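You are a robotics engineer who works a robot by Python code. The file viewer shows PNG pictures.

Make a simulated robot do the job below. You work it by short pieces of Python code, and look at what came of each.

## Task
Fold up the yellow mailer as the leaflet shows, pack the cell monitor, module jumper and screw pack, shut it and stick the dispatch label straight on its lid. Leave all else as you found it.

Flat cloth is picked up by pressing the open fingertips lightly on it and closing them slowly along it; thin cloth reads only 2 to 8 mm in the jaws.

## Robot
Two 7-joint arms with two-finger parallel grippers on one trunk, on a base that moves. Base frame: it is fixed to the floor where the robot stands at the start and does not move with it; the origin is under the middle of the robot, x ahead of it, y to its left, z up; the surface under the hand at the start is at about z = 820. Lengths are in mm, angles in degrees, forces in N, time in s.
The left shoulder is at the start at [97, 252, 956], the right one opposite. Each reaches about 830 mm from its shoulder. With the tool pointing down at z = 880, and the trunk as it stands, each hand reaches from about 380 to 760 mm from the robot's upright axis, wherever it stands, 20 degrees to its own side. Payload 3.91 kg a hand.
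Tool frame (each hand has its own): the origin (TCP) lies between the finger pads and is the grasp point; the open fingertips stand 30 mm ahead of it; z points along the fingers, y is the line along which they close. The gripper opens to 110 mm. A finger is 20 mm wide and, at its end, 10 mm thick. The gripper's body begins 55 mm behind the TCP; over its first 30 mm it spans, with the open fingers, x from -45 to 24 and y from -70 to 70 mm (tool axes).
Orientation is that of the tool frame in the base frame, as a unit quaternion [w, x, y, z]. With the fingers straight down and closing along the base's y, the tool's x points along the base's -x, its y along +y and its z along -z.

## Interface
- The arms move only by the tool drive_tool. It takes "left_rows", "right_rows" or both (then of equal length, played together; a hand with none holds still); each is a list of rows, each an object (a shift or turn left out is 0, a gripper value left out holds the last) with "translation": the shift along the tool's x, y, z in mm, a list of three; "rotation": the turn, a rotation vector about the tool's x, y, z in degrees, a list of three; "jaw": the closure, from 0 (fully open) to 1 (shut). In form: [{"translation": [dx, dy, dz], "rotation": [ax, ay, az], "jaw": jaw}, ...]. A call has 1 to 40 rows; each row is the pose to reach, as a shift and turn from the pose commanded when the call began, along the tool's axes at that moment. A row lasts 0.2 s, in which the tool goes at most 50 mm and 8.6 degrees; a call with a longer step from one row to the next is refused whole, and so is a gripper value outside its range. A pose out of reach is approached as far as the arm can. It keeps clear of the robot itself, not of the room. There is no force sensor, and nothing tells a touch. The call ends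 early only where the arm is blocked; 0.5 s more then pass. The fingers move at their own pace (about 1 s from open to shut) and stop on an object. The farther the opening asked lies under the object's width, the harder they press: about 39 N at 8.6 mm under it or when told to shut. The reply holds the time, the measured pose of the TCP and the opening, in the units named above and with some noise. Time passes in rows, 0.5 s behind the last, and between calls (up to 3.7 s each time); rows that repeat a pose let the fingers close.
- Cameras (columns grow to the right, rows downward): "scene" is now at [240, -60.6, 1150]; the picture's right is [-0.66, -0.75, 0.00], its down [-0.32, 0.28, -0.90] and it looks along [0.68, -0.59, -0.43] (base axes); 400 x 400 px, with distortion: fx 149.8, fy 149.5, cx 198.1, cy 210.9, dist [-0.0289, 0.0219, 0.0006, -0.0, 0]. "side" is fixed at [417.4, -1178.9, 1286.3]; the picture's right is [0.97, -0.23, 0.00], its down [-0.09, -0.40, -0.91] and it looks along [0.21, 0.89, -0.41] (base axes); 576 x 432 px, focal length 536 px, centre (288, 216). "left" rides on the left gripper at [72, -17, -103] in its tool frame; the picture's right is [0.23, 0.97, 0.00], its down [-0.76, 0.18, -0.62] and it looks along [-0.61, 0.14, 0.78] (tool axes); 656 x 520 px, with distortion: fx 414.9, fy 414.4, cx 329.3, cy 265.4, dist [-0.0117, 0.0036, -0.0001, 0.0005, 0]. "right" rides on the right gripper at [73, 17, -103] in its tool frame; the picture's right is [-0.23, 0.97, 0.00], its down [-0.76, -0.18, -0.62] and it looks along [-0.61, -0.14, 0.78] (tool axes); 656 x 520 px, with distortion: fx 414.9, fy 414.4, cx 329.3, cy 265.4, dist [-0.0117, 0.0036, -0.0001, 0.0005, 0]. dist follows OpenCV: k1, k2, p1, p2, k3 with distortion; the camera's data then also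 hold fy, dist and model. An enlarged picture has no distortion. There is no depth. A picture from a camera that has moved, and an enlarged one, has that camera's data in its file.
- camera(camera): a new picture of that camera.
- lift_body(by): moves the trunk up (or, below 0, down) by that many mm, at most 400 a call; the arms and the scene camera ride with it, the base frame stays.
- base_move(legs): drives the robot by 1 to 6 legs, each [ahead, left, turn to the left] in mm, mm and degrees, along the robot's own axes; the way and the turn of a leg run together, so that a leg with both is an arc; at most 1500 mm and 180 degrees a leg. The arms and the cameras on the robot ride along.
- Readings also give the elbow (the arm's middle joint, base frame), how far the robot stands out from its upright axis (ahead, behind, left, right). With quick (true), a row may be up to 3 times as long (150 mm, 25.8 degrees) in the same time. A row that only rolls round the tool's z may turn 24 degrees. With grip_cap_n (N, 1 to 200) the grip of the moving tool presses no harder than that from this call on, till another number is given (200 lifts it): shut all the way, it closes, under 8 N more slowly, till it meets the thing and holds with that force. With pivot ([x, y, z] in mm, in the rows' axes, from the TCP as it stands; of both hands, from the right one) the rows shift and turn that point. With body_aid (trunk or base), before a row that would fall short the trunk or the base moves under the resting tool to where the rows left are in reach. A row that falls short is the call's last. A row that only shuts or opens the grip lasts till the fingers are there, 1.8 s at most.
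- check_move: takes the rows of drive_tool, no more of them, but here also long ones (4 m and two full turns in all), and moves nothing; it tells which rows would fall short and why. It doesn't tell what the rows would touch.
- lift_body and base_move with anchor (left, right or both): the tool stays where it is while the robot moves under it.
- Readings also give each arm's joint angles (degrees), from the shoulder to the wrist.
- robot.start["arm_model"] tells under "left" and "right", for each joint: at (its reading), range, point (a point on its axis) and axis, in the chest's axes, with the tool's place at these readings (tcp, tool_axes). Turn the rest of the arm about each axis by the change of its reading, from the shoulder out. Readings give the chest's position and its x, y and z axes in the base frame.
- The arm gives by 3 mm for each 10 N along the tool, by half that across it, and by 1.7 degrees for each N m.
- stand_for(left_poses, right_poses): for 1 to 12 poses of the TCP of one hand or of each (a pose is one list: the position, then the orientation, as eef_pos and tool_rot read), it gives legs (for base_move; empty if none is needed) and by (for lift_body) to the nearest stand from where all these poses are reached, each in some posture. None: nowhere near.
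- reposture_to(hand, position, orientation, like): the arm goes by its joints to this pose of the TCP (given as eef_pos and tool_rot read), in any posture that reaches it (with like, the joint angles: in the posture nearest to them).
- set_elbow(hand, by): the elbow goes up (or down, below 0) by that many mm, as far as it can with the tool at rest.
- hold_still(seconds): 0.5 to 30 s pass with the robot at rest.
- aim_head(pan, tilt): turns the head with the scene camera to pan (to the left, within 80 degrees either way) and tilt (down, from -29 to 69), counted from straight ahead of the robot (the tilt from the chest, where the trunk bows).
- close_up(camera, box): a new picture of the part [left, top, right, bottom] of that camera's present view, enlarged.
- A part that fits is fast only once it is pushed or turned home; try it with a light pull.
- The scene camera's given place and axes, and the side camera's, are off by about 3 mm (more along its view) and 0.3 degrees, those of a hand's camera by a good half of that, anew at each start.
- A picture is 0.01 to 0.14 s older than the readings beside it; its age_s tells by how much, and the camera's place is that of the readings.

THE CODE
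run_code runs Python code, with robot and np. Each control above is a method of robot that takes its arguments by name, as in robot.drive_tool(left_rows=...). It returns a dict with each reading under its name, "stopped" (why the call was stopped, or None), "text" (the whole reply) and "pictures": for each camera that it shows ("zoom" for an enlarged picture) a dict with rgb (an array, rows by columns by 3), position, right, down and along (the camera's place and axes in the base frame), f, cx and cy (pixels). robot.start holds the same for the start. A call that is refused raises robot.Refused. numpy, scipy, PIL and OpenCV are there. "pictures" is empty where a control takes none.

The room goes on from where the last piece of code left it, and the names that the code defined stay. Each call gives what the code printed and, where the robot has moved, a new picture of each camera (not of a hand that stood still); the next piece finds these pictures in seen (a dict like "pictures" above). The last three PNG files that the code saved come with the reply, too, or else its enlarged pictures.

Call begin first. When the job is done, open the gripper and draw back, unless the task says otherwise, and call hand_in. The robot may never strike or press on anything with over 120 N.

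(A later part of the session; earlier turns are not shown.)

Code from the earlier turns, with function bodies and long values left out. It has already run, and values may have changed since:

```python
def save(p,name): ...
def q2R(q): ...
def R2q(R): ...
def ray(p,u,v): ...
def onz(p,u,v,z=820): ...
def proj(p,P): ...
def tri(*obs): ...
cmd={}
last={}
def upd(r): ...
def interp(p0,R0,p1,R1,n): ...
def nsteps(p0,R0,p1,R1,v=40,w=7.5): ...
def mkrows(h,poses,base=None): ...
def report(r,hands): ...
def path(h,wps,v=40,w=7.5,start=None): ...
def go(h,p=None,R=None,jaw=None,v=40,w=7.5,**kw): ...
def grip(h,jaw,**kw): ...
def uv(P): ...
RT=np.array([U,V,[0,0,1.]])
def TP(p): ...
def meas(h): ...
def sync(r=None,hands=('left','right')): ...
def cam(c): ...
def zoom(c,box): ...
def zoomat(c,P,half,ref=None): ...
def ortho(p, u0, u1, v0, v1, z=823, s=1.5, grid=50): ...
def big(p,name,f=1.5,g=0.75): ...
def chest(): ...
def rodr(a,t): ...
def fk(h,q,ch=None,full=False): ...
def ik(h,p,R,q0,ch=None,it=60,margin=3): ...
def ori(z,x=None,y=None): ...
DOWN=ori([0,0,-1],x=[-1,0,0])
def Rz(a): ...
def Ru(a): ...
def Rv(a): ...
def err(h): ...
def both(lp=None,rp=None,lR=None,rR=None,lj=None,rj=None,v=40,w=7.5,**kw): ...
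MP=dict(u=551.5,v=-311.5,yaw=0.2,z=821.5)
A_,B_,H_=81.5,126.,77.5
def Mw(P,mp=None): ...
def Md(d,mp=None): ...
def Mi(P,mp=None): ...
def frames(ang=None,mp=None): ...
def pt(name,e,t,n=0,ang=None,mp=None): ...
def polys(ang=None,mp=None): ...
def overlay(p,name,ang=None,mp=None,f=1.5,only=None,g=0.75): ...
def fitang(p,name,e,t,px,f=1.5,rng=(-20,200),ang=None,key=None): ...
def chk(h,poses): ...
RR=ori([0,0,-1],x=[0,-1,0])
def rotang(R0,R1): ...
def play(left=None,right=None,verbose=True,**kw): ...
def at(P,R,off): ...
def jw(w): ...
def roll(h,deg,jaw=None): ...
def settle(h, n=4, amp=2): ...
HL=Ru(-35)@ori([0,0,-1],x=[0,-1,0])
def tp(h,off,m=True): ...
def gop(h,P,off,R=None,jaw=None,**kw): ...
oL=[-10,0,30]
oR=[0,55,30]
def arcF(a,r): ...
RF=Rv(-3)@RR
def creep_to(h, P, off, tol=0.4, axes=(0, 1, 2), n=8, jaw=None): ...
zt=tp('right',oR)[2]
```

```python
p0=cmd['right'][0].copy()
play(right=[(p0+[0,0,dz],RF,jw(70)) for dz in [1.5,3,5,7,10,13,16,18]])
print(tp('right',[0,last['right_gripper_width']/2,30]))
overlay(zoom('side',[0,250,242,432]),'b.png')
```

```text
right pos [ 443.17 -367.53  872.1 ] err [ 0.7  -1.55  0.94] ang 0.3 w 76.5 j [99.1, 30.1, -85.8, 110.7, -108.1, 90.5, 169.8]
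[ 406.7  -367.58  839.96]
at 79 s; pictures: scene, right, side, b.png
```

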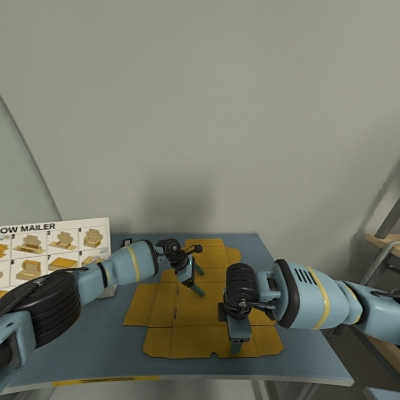

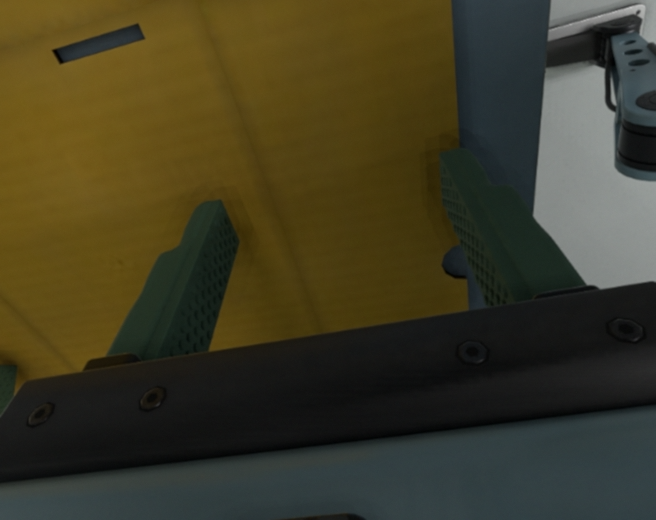

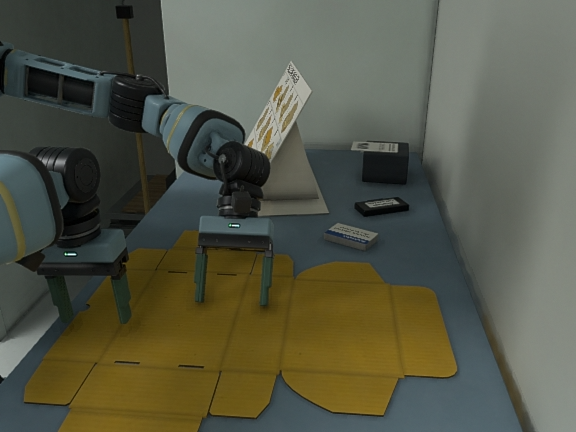

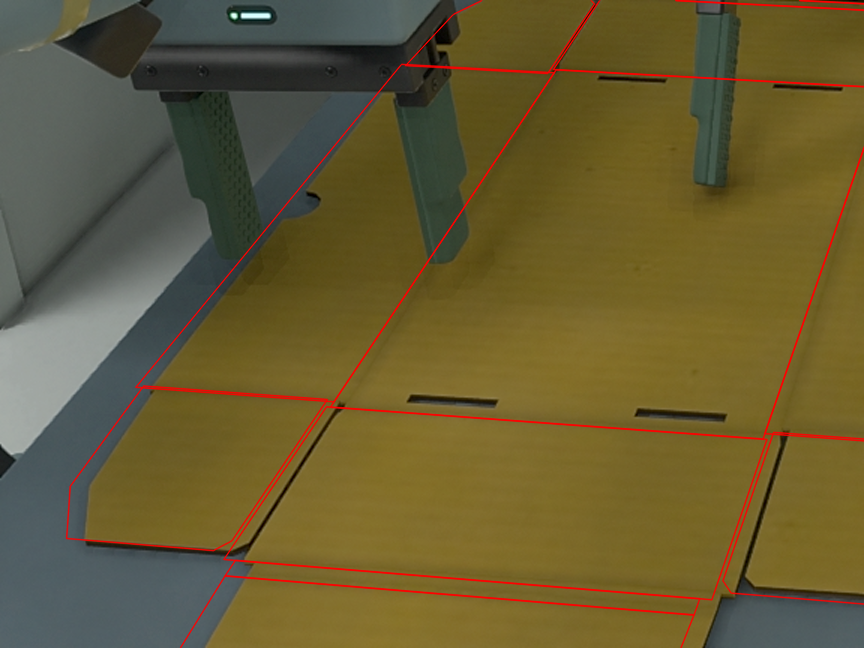

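```python
both(cmd['left'][0]+[0,0,60],cmd['right'][0]+[30,0,70],grip_cap_n=200)
both([600,-130,930],[500,-470,930],ori([0,0,-1],x=[0,-1,0]),RR,1,1)
roll('right',-180)
both([660,-62,880],[660,-560,880])
settle('left');settle('right')
Sd=cam('side');Sc=zoomat('scene',[560,-300,820],110)
save(ortho(Sc,300,920,-650,50),'b.png')
```

```text
left pos [ 620.39 -271.41  908.4 ] err [ 0.39 -0.43  0.09] ang 0.2 w 90.1 j [106.3, 14.8, -87.9, 60.5, -71.0, 61.5, -52.1]
right pos [ 474.68 -366.29  940.1 ] err [ 2.21 -0.31 -1.06] ang 0.4 w 69.9 j [105.5, 28.1, -80.3, 105.6, -100.1, 96.3, 165.7]
left pos [ 600.9  -129.32  929.  ] err [ 0.9   0.68 -1.  ] ang 0.3 w 0.1 j [120.8, 22.6, -103.6, 73.2, -82.2, 80.1, -40.5]
right pos [ 501.49 -469.9   928.6 ] err [ 1.49  0.1  -1.4 ] ang 0.3 w 0.1 j [104.4, 41.6, -79.9, 103.0, -97.5, 94.2, 150.1]
right pos [ 501.61 -471.13  928.4 ] err [ 1.61 -1.13 -1.6 ] ang 0.3 w 0.1 j [108.0, 41.9, -84.5, 103.2, -95.6, 91.6, -29.4]
left pos [659.83 -62.9  879.3 ] err [-0.17 -0.9  -0.7 ] ang 0.3 w 0.1 j [113.8, 19.6, -103.4, 50.4, -82.5, 77.8, -59.7]
right pos [ 663.39 -559.7   880.3 ] err [3.39 0.3  0.3 ] ang 0.1 w 0.1 j [107.4, 26.2, -87.5, 47.9, -94.8, 84.1, -68.3]
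left bias [-0.41 -0.22 -0.72] [ 0.25  0.04 -0.06]
right bias [ 0.48  0.04 -0.35] [-0.   -0.    0.05]
at 92 s; pictures: scene, right, left, side, b.png
```

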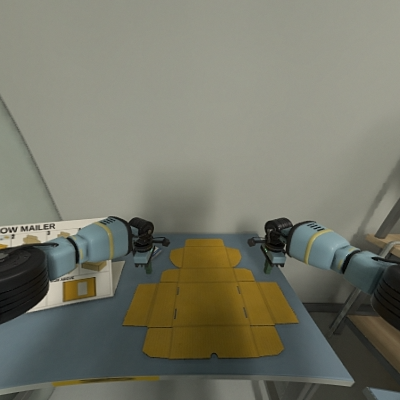

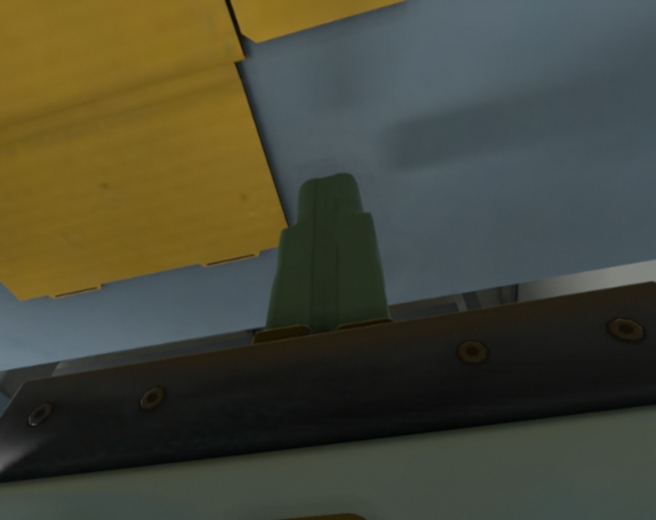

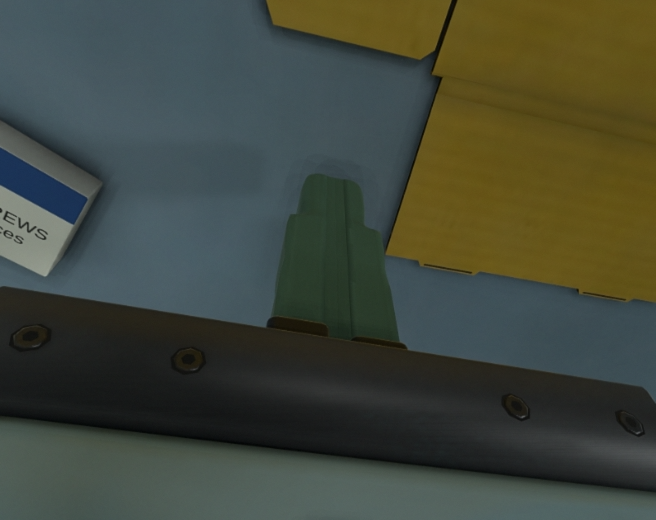

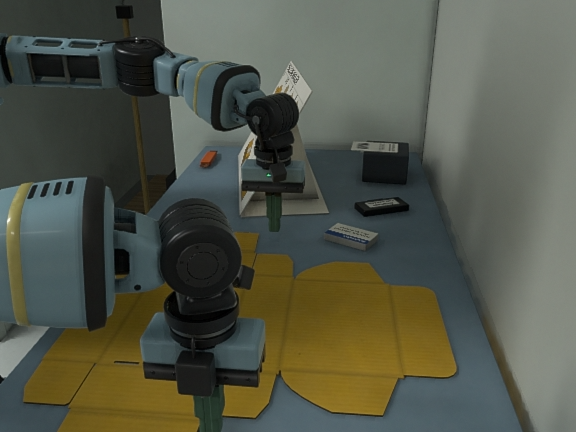

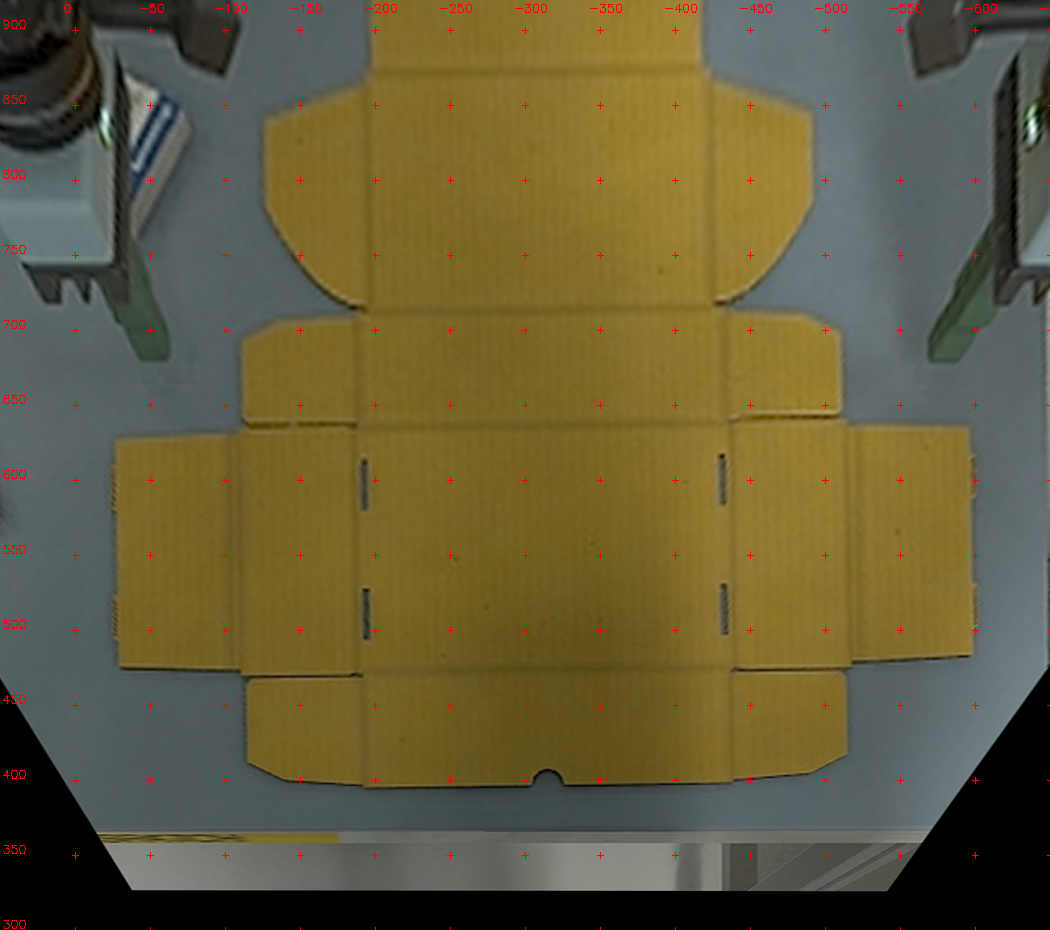

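```python
both([655,-62,856],[657,-560,856],v=15,verbose=False)
both([655,-62,849.3],[657,-560,849.3],v=4)
both([572,-62,849.8],[572,-560,849.8],v=8)
both([585,-62,853],[585,-560,853],v=8,verbose=False)
both([585,-62,920],[585,-560,920])
Sc=zoomat('scene',[500,-300,820],110)
save(ortho(Sc,280,900,-650,50),'b.png')
```

```text
left pos [655.41 -62.99 850.9 ] err [ 0.41 -0.99  1.6 ] ang 0.1 w 0.1 j [111.1, 19.4, -103.8, 50.0, -83.5, 75.2, -59.6]
right pos [ 657.54 -561.14  850.2 ] err [ 0.54 -1.14  0.9 ] ang 0.2 w 0.1 j [104.7, 26.7, -87.9, 48.6, -95.6, 81.3, -67.9]
left pos [572.17 -60.26 850.7 ] err [0.17 1.74 0.9 ] ang 0.1 w 0.1 j [114.6, 33.0, -107.6, 81.5, -88.3, 71.8, -41.5]
right pos [ 573.63 -561.3   849.5 ] err [ 1.63 -1.3  -0.3 ] ang 0.2 w 0.1 j [102.9, 42.6, -88.7, 80.8, -98.2, 81.2, -51.3]
left pos [587.3  -62.51 919.2 ] err [ 2.3  -0.51 -0.8 ] ang 0.0 w 0.1 j [120.1, 32.8, -104.0, 80.0, -84.4, 79.0, -43.6]
right pos [ 586.65 -562.71  918.1 ] err [ 1.65 -2.71 -1.9 ] ang 0.1 w 0.1 j [108.8, 42.2, -85.9, 80.0, -94.9, 88.6, -52.3]
at 98 s; pictures: scene, right, left, side, b.png
```

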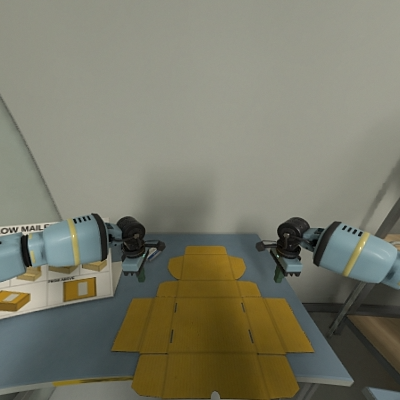

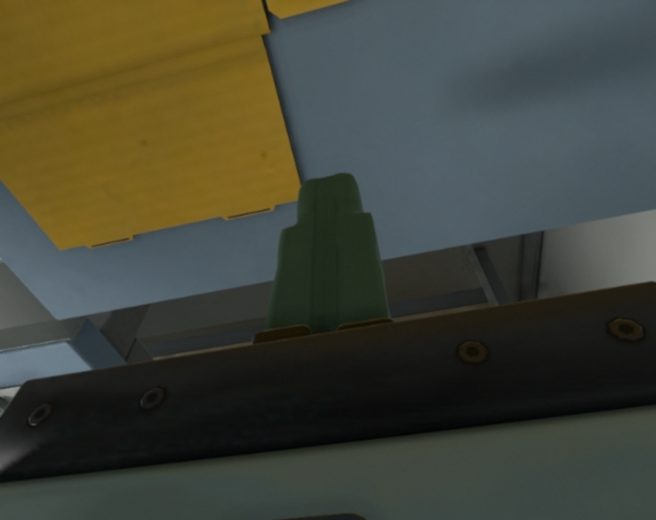

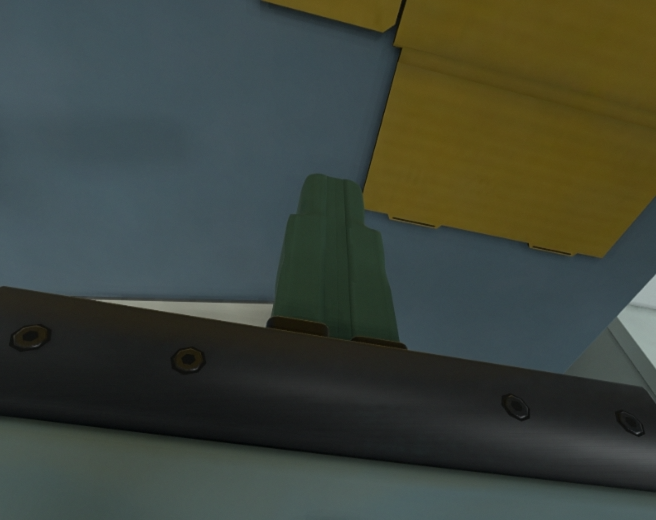

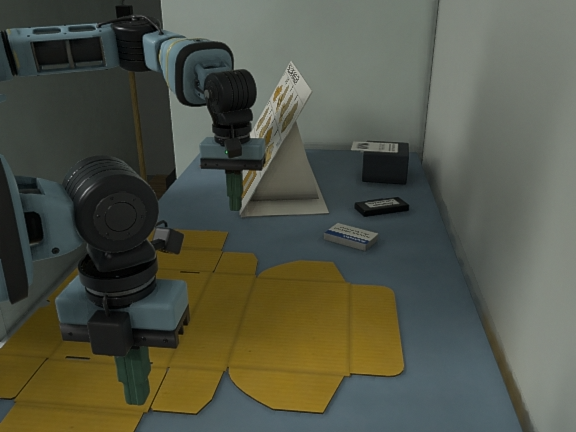

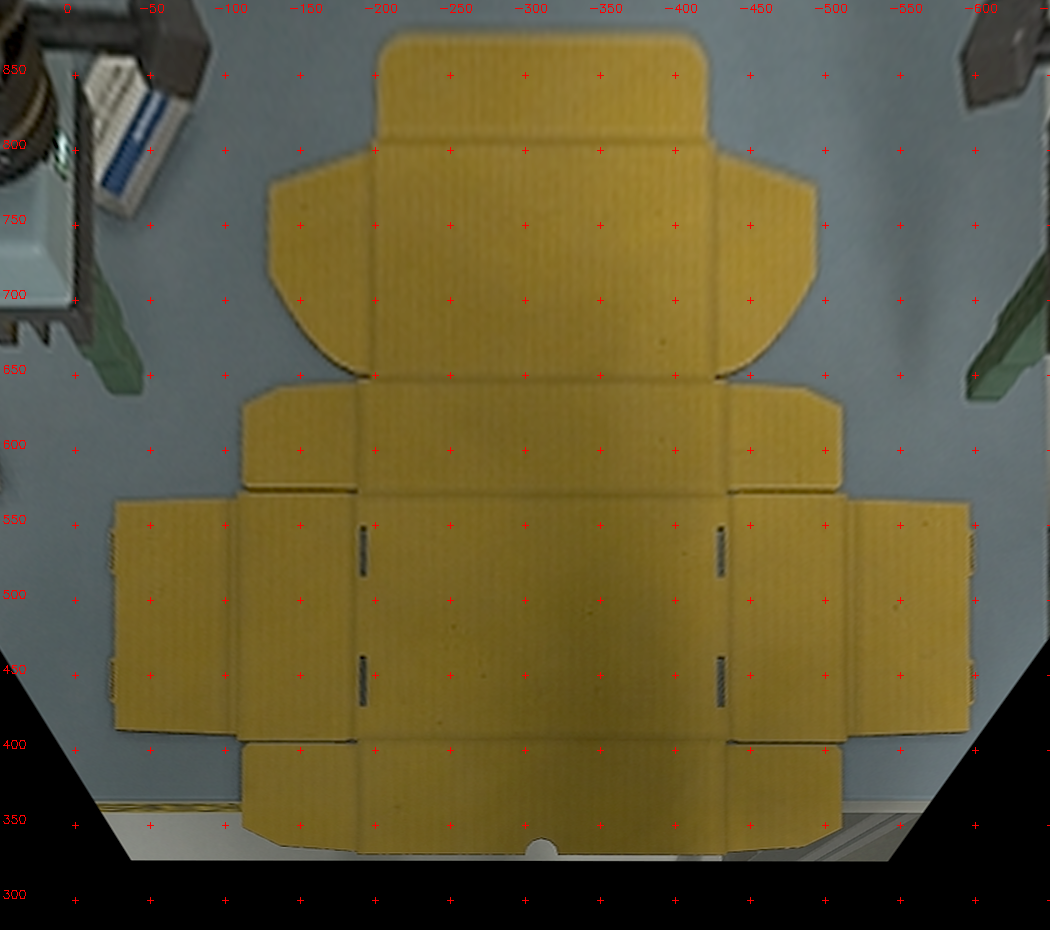

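```python
MP.update(u=489,v=-311,yaw=0.0)
r=upd(robot.base_move(legs=[[-130,0,0]])); print(r['stopped'],uv(np.array(r['robot x, y, heading'][:2]+[0])),r['robot x, y, heading'][2])
upd(robot.hold_still(seconds=1)); sync()
robot.aim_head(pan=0,tilt=35)
roll('right',-90)
RP=Rv(-45)@DOWN; oT=[-10,0,30]
both(at([555,-290,860],HL,oL),at([330,-350,870],RP,oT),HL,RP,jw(90),1)
settle('left');settle('right')
print(RT@last['right_elbow'],RT@last['left_elbow'])
Sc=zoomat('scene',[480,-300,820],110); overlay(Sc,'a.png',f=2.5)
```

```text
None [-136.57 -270.8     0.  ] -19.8
right pos [ 453.74 -560.89  919.1 ] err [0.22 0.29 0.4 ] ang 0.2 w 0.1 j [109.0, 42.2, -86.1, 80.1, -94.7, 88.4, -142.4]
EXTRA ['left hand out of reach, approached as far as the arm can: row 7 (row 7: the arm is stretched; short by 12.0 mm and 2.0 degrees)']
STOPPED None
left wanted [ 555.   -280.98  890.31]
right wanted [ 301.72 -350.    884.14]
left pos [ 546.01 -270.3   893.5 ] err [0. 0. 0.] ang 0.0 w 90.7 j [106.6, -5.5, -87.7, 15.8, -62.9, 71.7, -76.4]
right pos [ 303.01 -349.83  883.  ] err [0. 0. 0.] ang 0.0 w 0.1 j [99.8, 27.5, -102.0, 130.4, -156.9, 97.3, -75.4]
Traceback (most recent call last):
  File "code29", line 7, in <module>
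    both(at([555,-290,860],HL,oL),at([330,-350,870],RP,oT),HL,RP,jw(90),1)
    ~~~~^^^^^^^^^^^^^^^^^^^^^^^^^^^^^^^^^^^^^^^^^^^^^^^^^^^^^^^^^^^^^^^^^^
  File "code17", line 10, in both
    return play(**{h:[(p,R,T[h][2]) for p,R in interp(*cmd[h],T[h][0],T[h][1],n)] for h in T},**kw)
  File "code20", line 19, in play
    sync(r,list(T)); report(r,T); raise RuntimeError('move fell short')
                                  ^^^^^^^^^^^^^^^^^^^^^^^^^^^^^^^^^^^^^
RuntimeError: move fell short
at 104 s; pictures: scene, right, left, side
```

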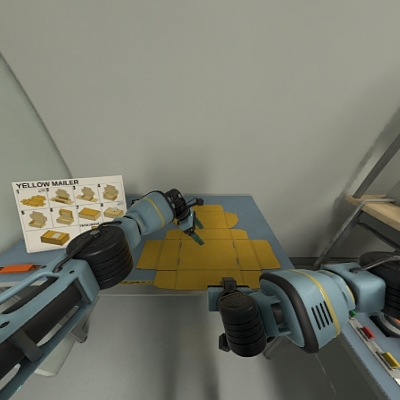

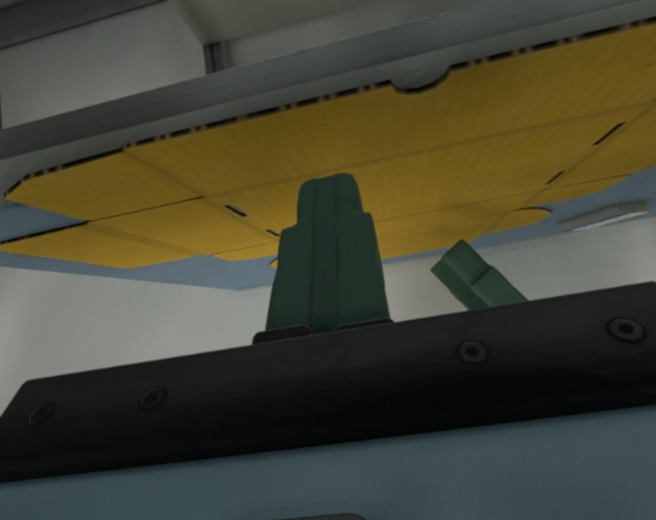

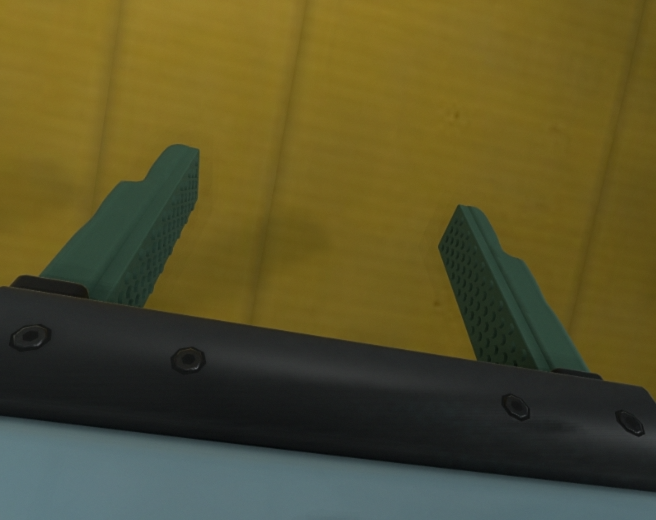

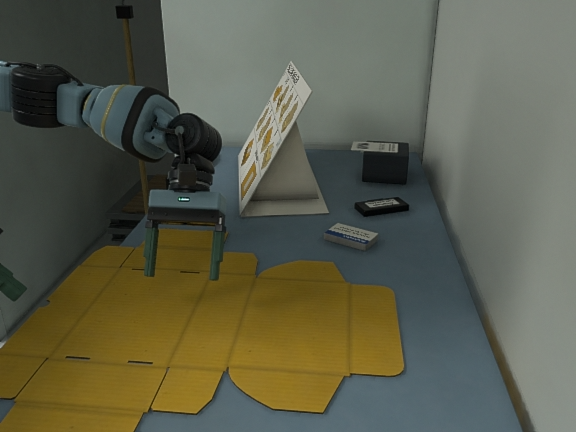

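```python
print(RT@last['right_elbow'],RT@last['left_elbow'])
def base(legs,**kw):
    r=upd(robot.base_move(legs=legs,**kw)); print('base',r['stopped'],uv(np.array(r['robot x, y, heading'][:2]+[0])),r['robot x, y, heading'][2],[l for l in r['text'].split('\n') if 'short' in l or 'bump' in l])
    upd(robot.hold_still(seconds=1)); sync()
base([[55,0,0]])
RP=Rv(-40)@DOWN
both(at([555,-290,850],HL,oL),at([330,-350,870],RP,oT),HL,RP,jw(90),1)
settle('left');settle('right')
print(RT@last['right_elbow'],RT@last['left_elbow'])
robot.aim_head(pan=-70,tilt=30); Zr=cam('scene'); big(zoom('scene',[50,50,350,350]),'b.png',2.2)
robot.aim_head(pan=0,tilt=35)
Sc=zoomat('scene',[480,-300,820],110); overlay(Sc,'a.png',f=2.5)
```

```text
[ 222.85 -649.69 1056.7 ] [ 256.33  -84.3  1098.3 ]
base None [ -75.89 -271.59    0.  ] -19.7 []
left pos [ 553.43 -283.69  882.1 ] err [-1.57 -2.7   1.79] ang 0.1 w 90.7 j [105.3, 10.3, -91.3, 52.2, -66.8, 59.6, -57.5]
right pos [ 302.55 -349.14  886.  ] err [-0.51  0.86 -0.55] ang 0.1 w 0.1 j [107.2, 23.4, -109.5, 137.6, -147.8, 99.7, -62.9]
left bias [-1.03 -0.42  1.21] [-0.2   0.03 -0.07]
right bias [ 0.15  0.27 -0.93] [-0.09 -0.01  0.01]
[ 296.18 -628.46 1103.8 ] [ 311.75    8.68 1083.6 ]
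at 116 s; pictures: scene, right, left, side, b.png, a.png
```

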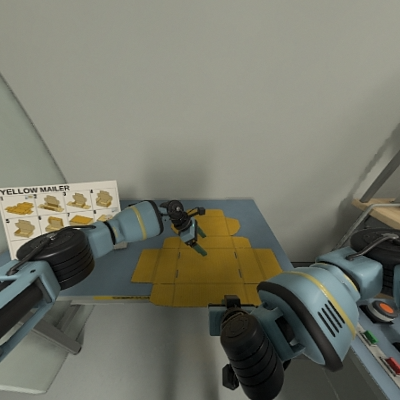

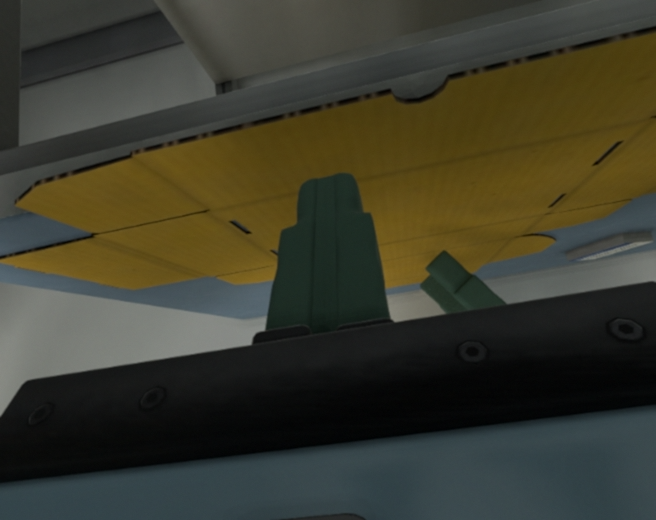

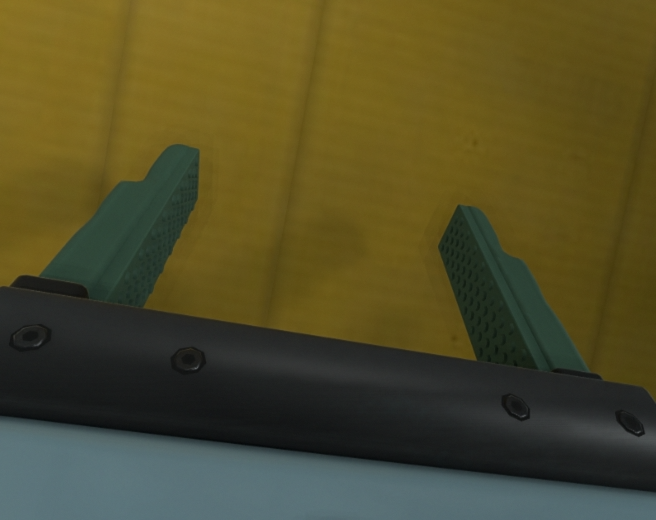

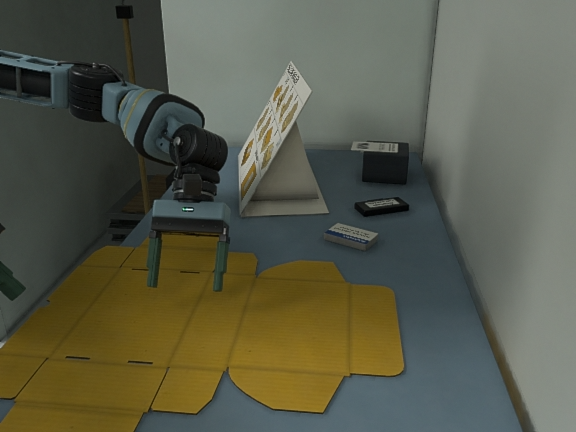

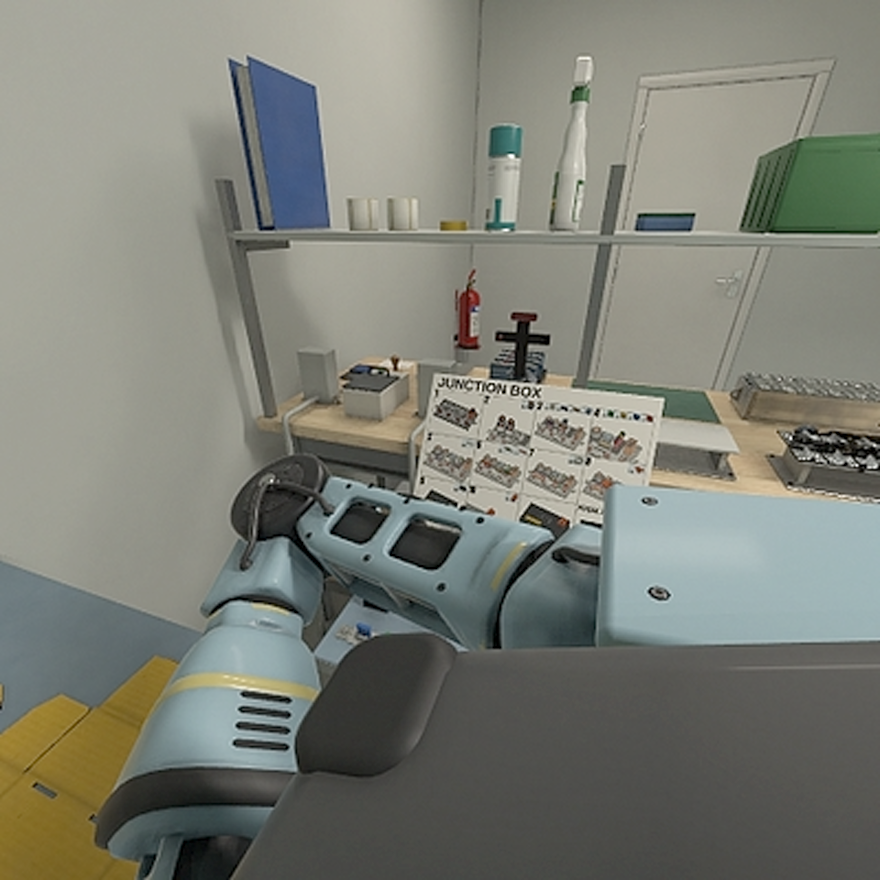

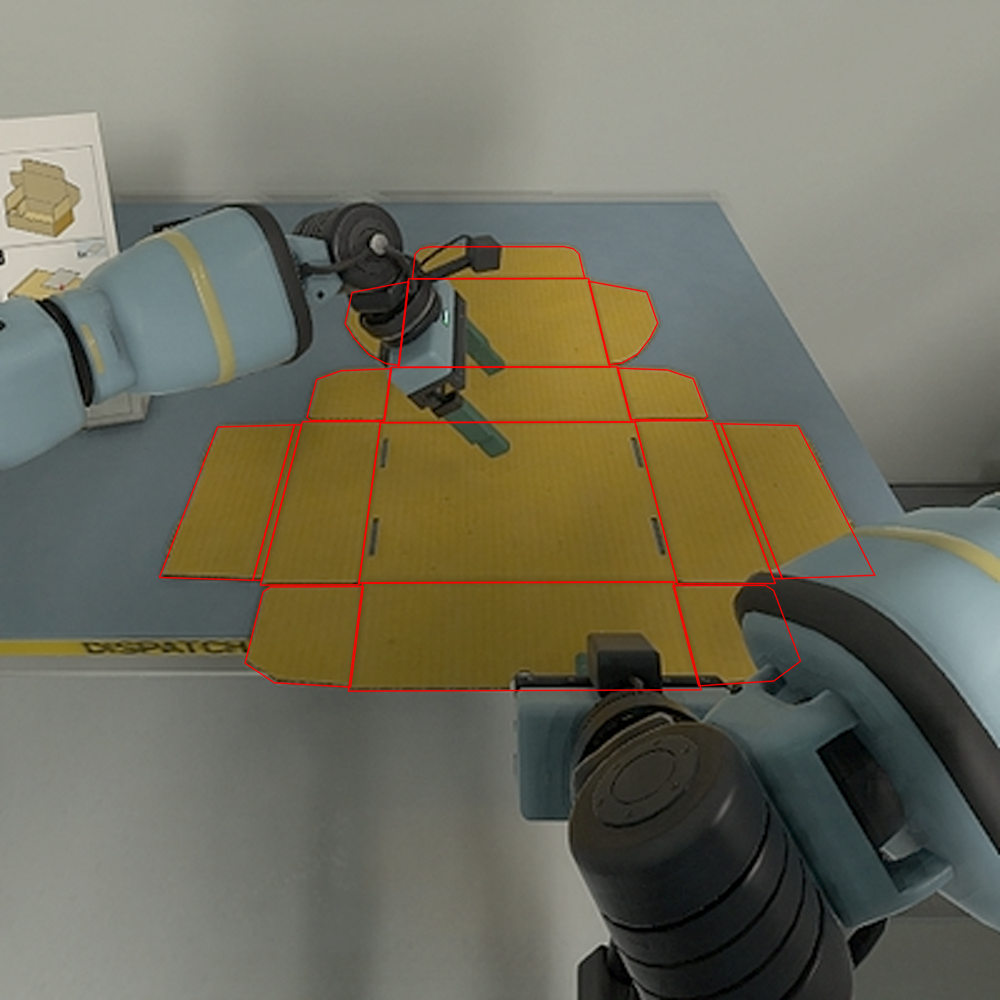

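```python
gop('left',[555,-290,828],oL,v=12,verbose=False);gop('left',[555,-290,819],oL,v=4); print(tp('left',oL))
def aF(a,r=63,v=-350): return np.array([MP['u']-A_-r*np.cos(np.radians(a)),v,821.5+r*np.sin(np.radians(a))])
play(right=path('right',[(at([320,-350,835],RP,oT),),(at([320,-350,798],RP,oT),),(at([345,-350,798],RP,oT),)],v=15))
play(right=[(at(aF(a),RP,oT),RP,None) for a in range(-15,51,5)])
S1=zoom('side',[0,220,282,432]); overlay(S1,'a.png',dict(F=50),only=['F','FR','FL','base'])
play(right=[(at(aF(a),RP,oT),RP,None) for a in range(45,-16,-10)])
S2=zoom('side',[0,220,282,432]); overlay(S2,'b.png',dict(F=20),only=['F','FR','FL','base'])
```

```text
left pos [ 554.84 -283.19  852.2 ] err [-0.27 -2.22  2.89] ang 0.4 w 90.4 j [102.1, 8.5, -90.9, 47.9, -66.9, 58.5, -61.5]
[ 554.85 -292.38  821.94]
right pos [ 317.56 -348.36  815.6 ] err [-0.5   1.64  1.05] ang 0.1 w 0.1 j [103.1, 21.9, -118.4, 128.4, -156.7, 91.4, -60.7]
right pos [ 337.6 -349.5  887.5] err [-2.46  0.5   1.19] ang 0.3 w 0.1 j [111.1, 24.8, -110.6, 132.4, -145.5, 92.1, -65.7]
right pos [ 318.67 -350.3   821.4 ] err [-1.03 -0.3  -0.35] ang 0.2 w 0.1 j [103.6, 22.4, -117.7, 128.9, -156.1, 91.5, -61.3]
at 124 s; pictures: scene, right, left, side, a.png, b.png
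```

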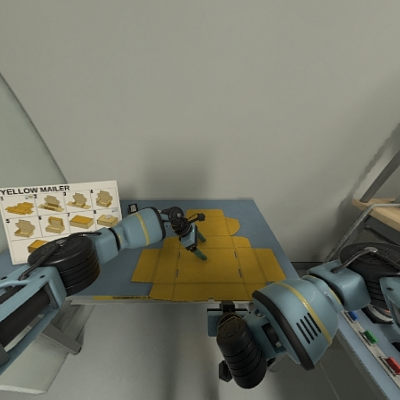

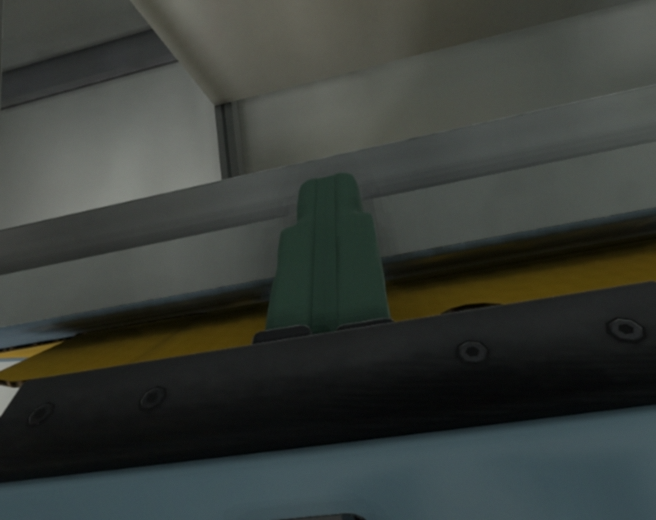

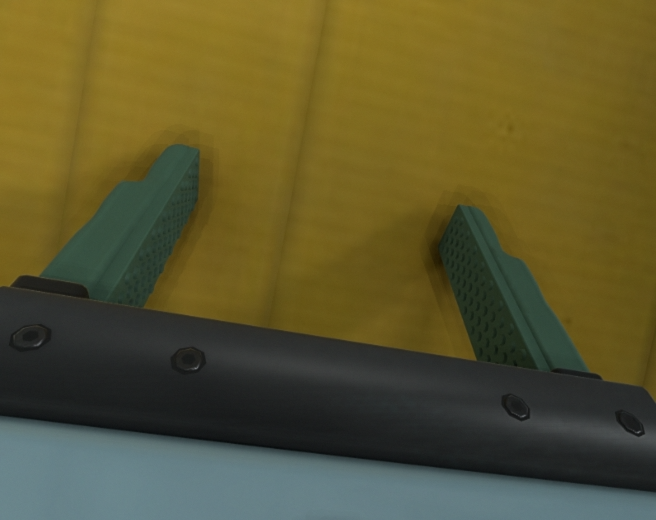

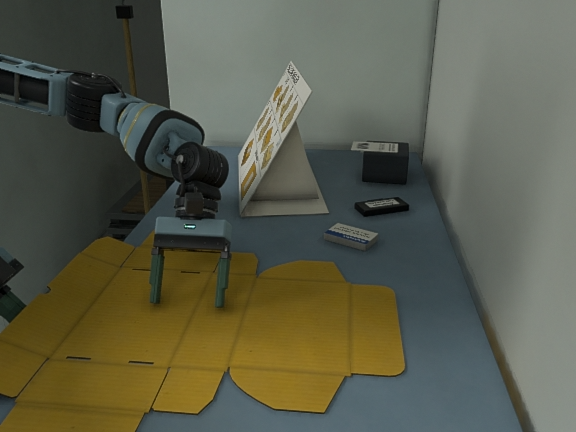

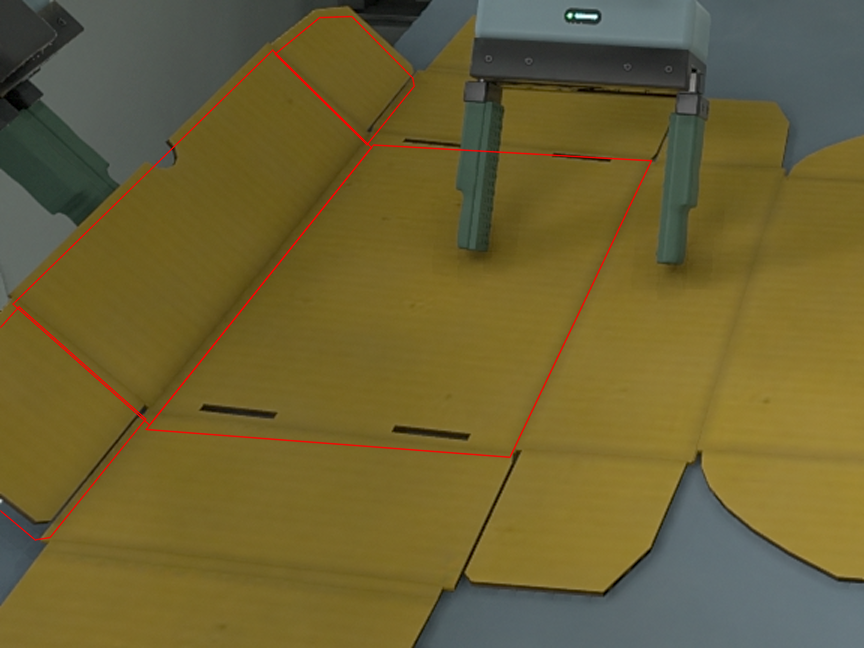

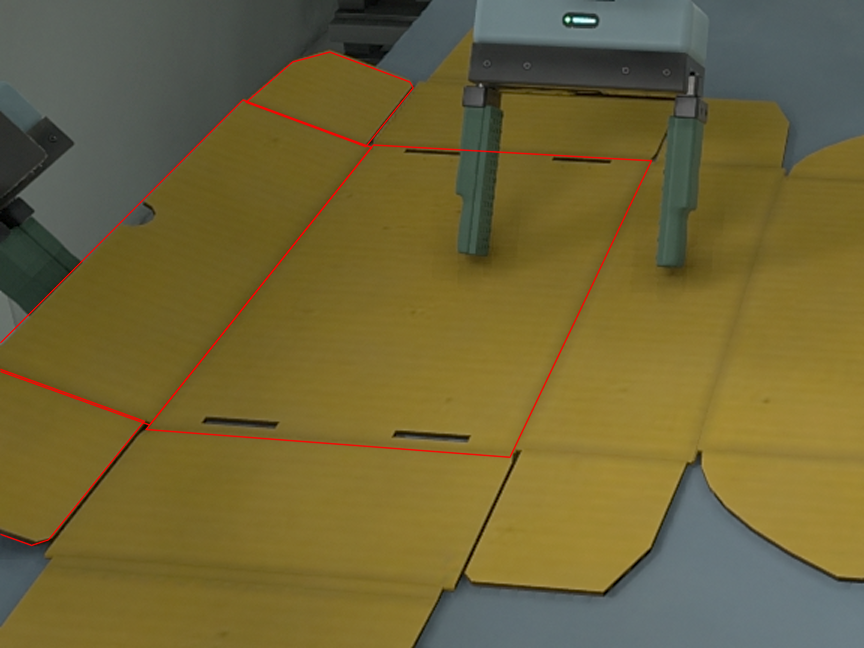

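```python
gop('left',[555,-290,816],oL,v=4,verbose=False)
def sweepF(a0,a1,st=6): 
    n=int(np.ceil(abs(a1-a0)/st)); play(right=[(at(aF(a),RP,oT),RP,None) for a in np.linspace(a0,a1,n+1)[1:]])
sweepF(-15,90)
S1=zoom('side',[0,200,282,412]); overlay(S1,'a.png',dict(F=90),only=['F','FR','FL','base'])
sweepF(90,25,10)
S2=zoom('side',[0,200,282,412]); overlay(S2,'b.png',dict(F=55),only=['F','FR','FL','base'])
```

```text
right pos [ 378.35 -349.75  902.  ] err [-2.21  0.25  0.95] ang 0.2 w 0.1 j [113.5, 26.4, -108.0, 126.8, -142.0, 86.9, -71.8]
right pos [ 323.75 -349.66  864.9 ] err [0.29 0.34 0.22] ang 0.2 w 0.1 j [107.8, 23.7, -112.9, 132.8, -149.8, 93.8, -63.5]
at 130 s; pictures: scene, right, side, a.png, b.png
```

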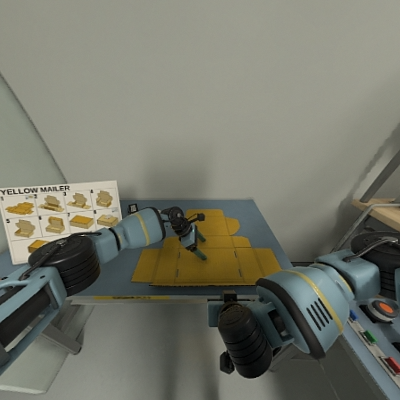

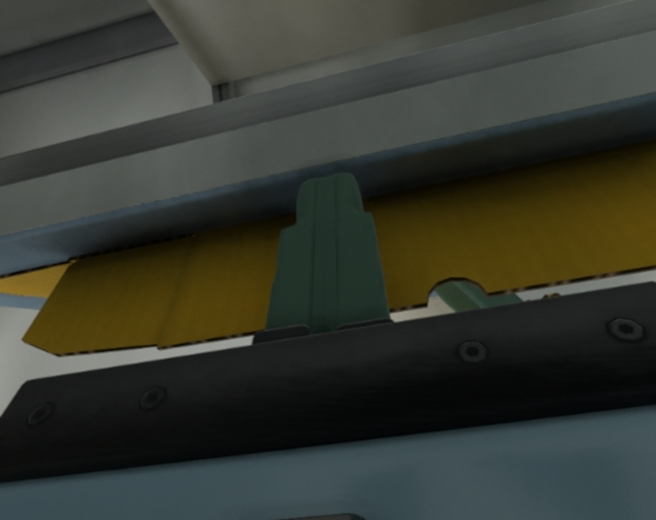

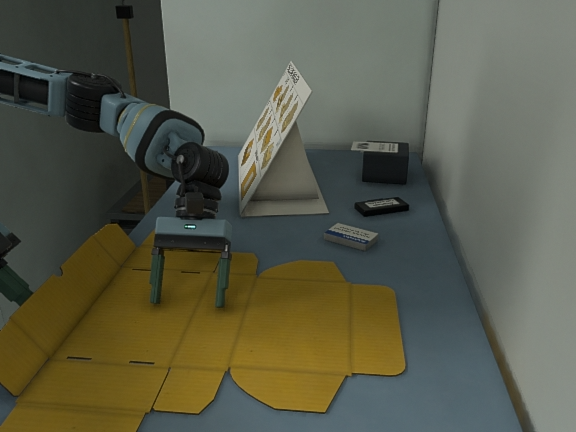

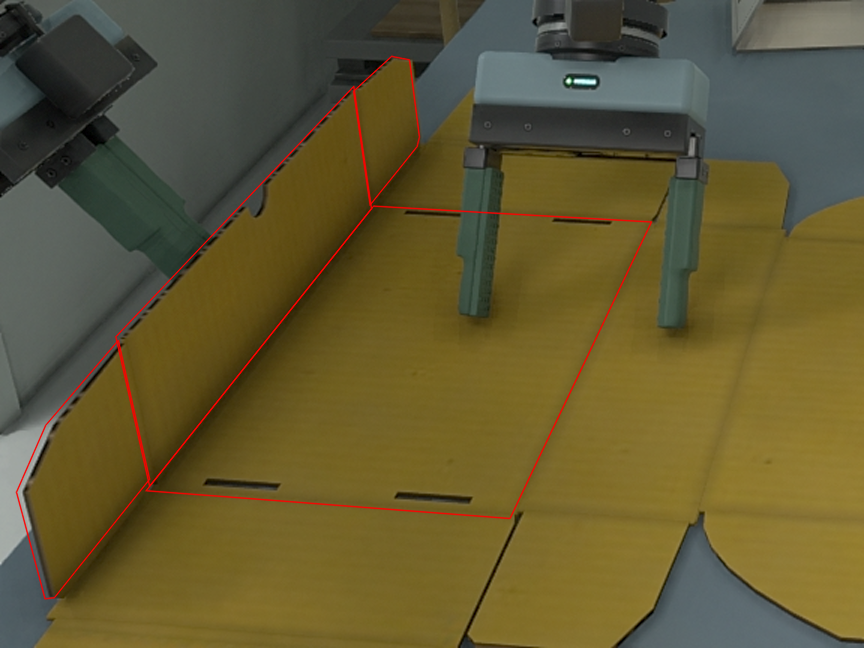

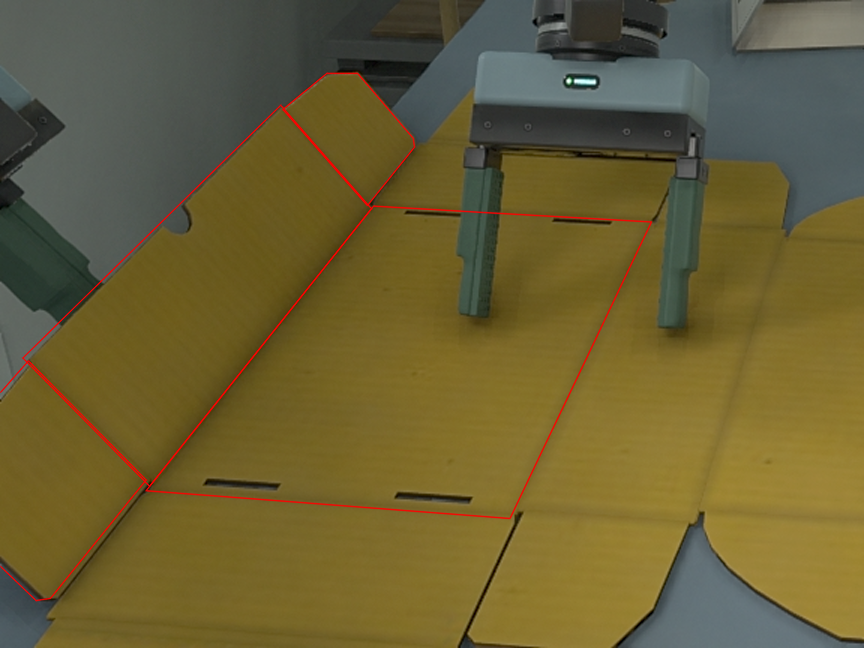

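```python
sweepF(25,127)
S1=zoom('side',[0,200,282,412]); overlay(S1,'a.png',dict(F=127),only=['F','FR','FL','base'])
sweepF(127,60,10)
S2=zoom('side',[0,200,282,412]); overlay(S2,'b.png',dict(F=90),only=['F','FR','FL','base'])
upd(robot.hold_still(seconds=15))
S3=zoom('side',[0,200,282,412]); overlay(S3,'c.png',dict(F=90),only=['F','FR','FL','base'])
```

```text
right pos [ 417.14 -350.79  890.8 ] err [-1.33 -0.79  2.43] ang 0.2 w 0.1 j [113.5, 26.2, -108.9, 119.4, -142.2, 80.6, -75.7]
right pos [ 348.01 -348.02  892.2 ] err [-1.05  1.98 -0.41] ang 0.2 w 0.1 j [111.9, 25.0, -109.7, 131.0, -144.4, 91.0, -67.1]
at 152 s; pictures: scene, right, side, a.png, b.png, c.png
```

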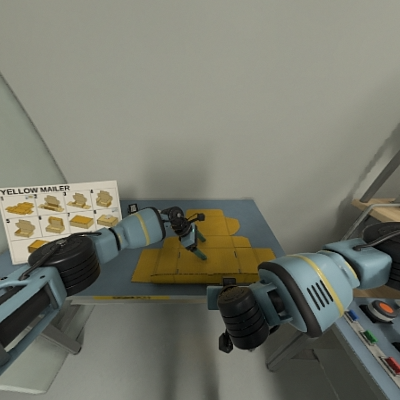

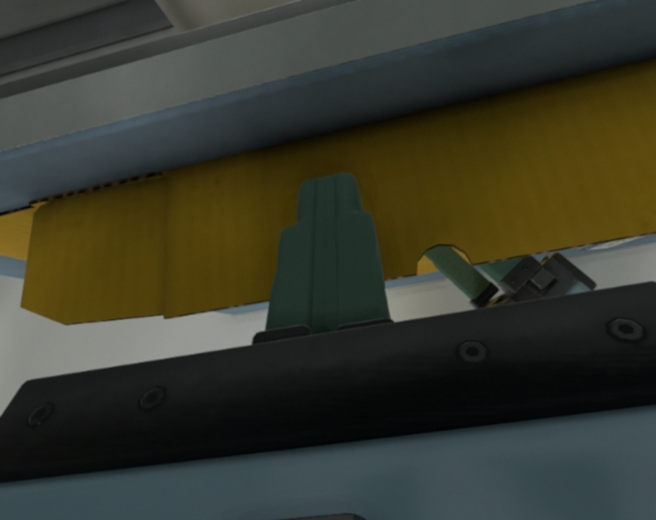

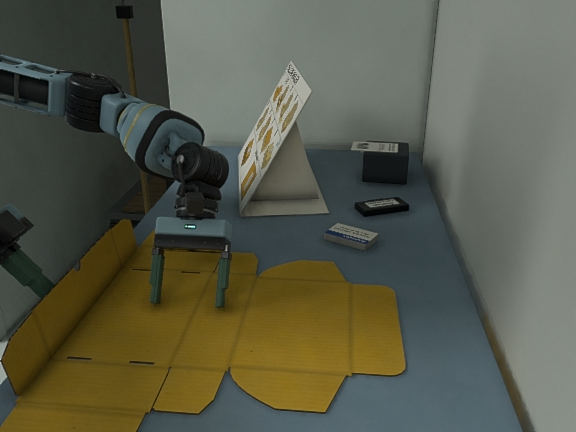

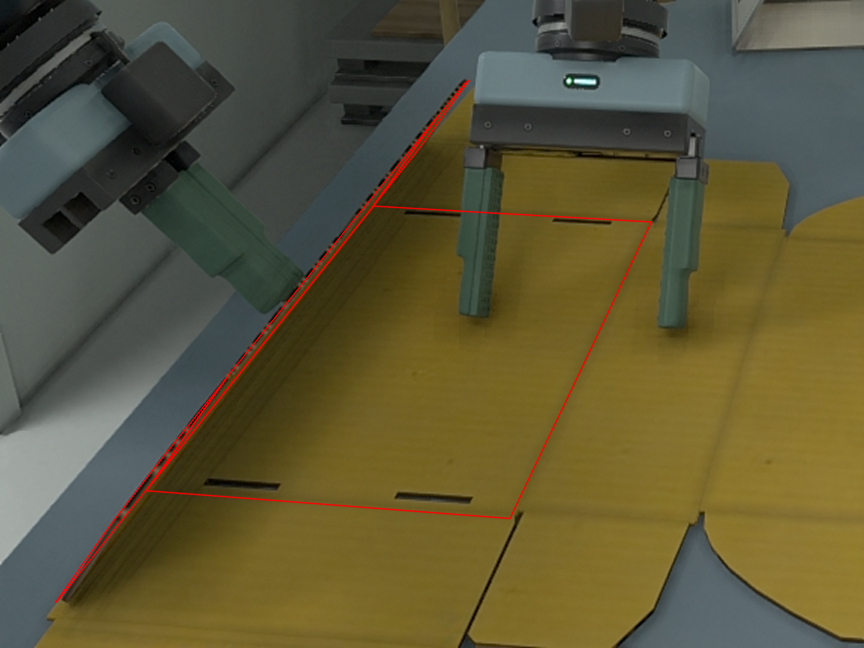

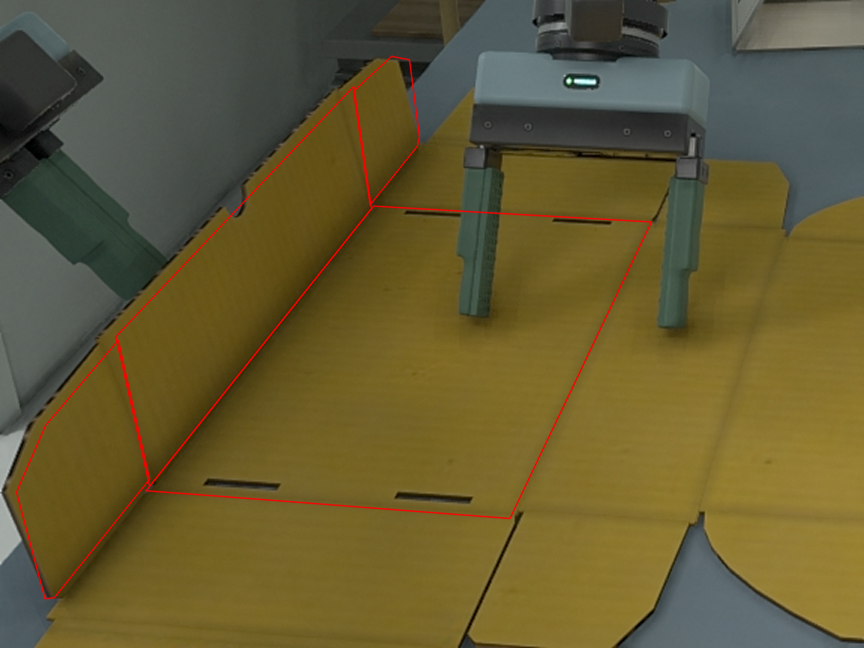

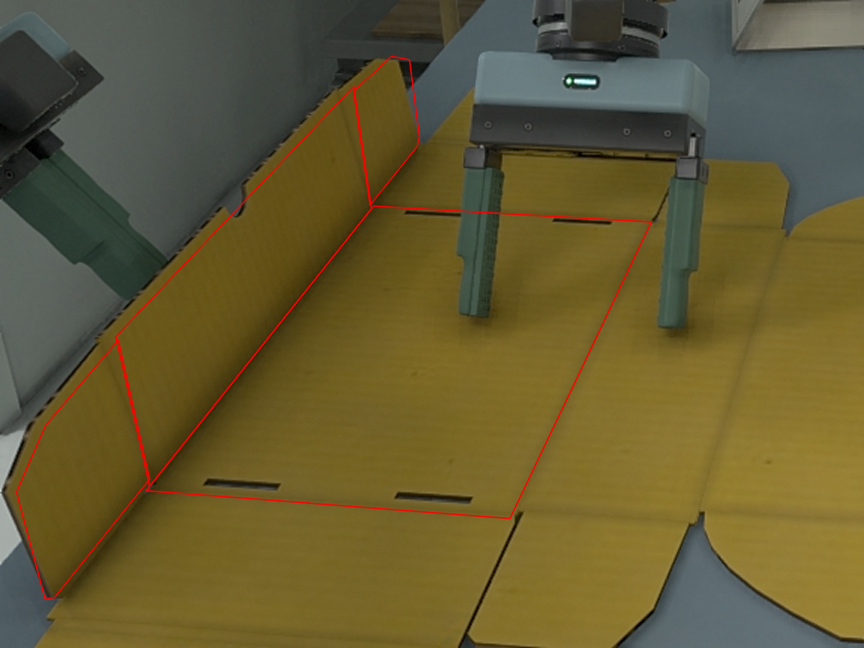

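```python
sweepF(60,135)
sweepF(135,60,10)
S2=zoom('side',[0,200,282,412]); overlay(S2,'b.png',dict(F=90),only=['F','FR','FL','base'])
```

```text
right pos [ 422.98 -350.2   884.5 ] err [-2.12 -0.2   1.9 ] ang 0.5 w 0.1 j [112.4, 26.0, -108.8, 117.9, -143.2, 80.0, -76.3]
right pos [ 348.83 -351.23  893.1 ] err [-0.22 -1.23  0.49] ang 0.2 w 0.1 j [111.6, 25.6, -109.2, 131.3, -144.6, 91.2, -67.7]
at 157 s; pictures: scene, side, b.png
```

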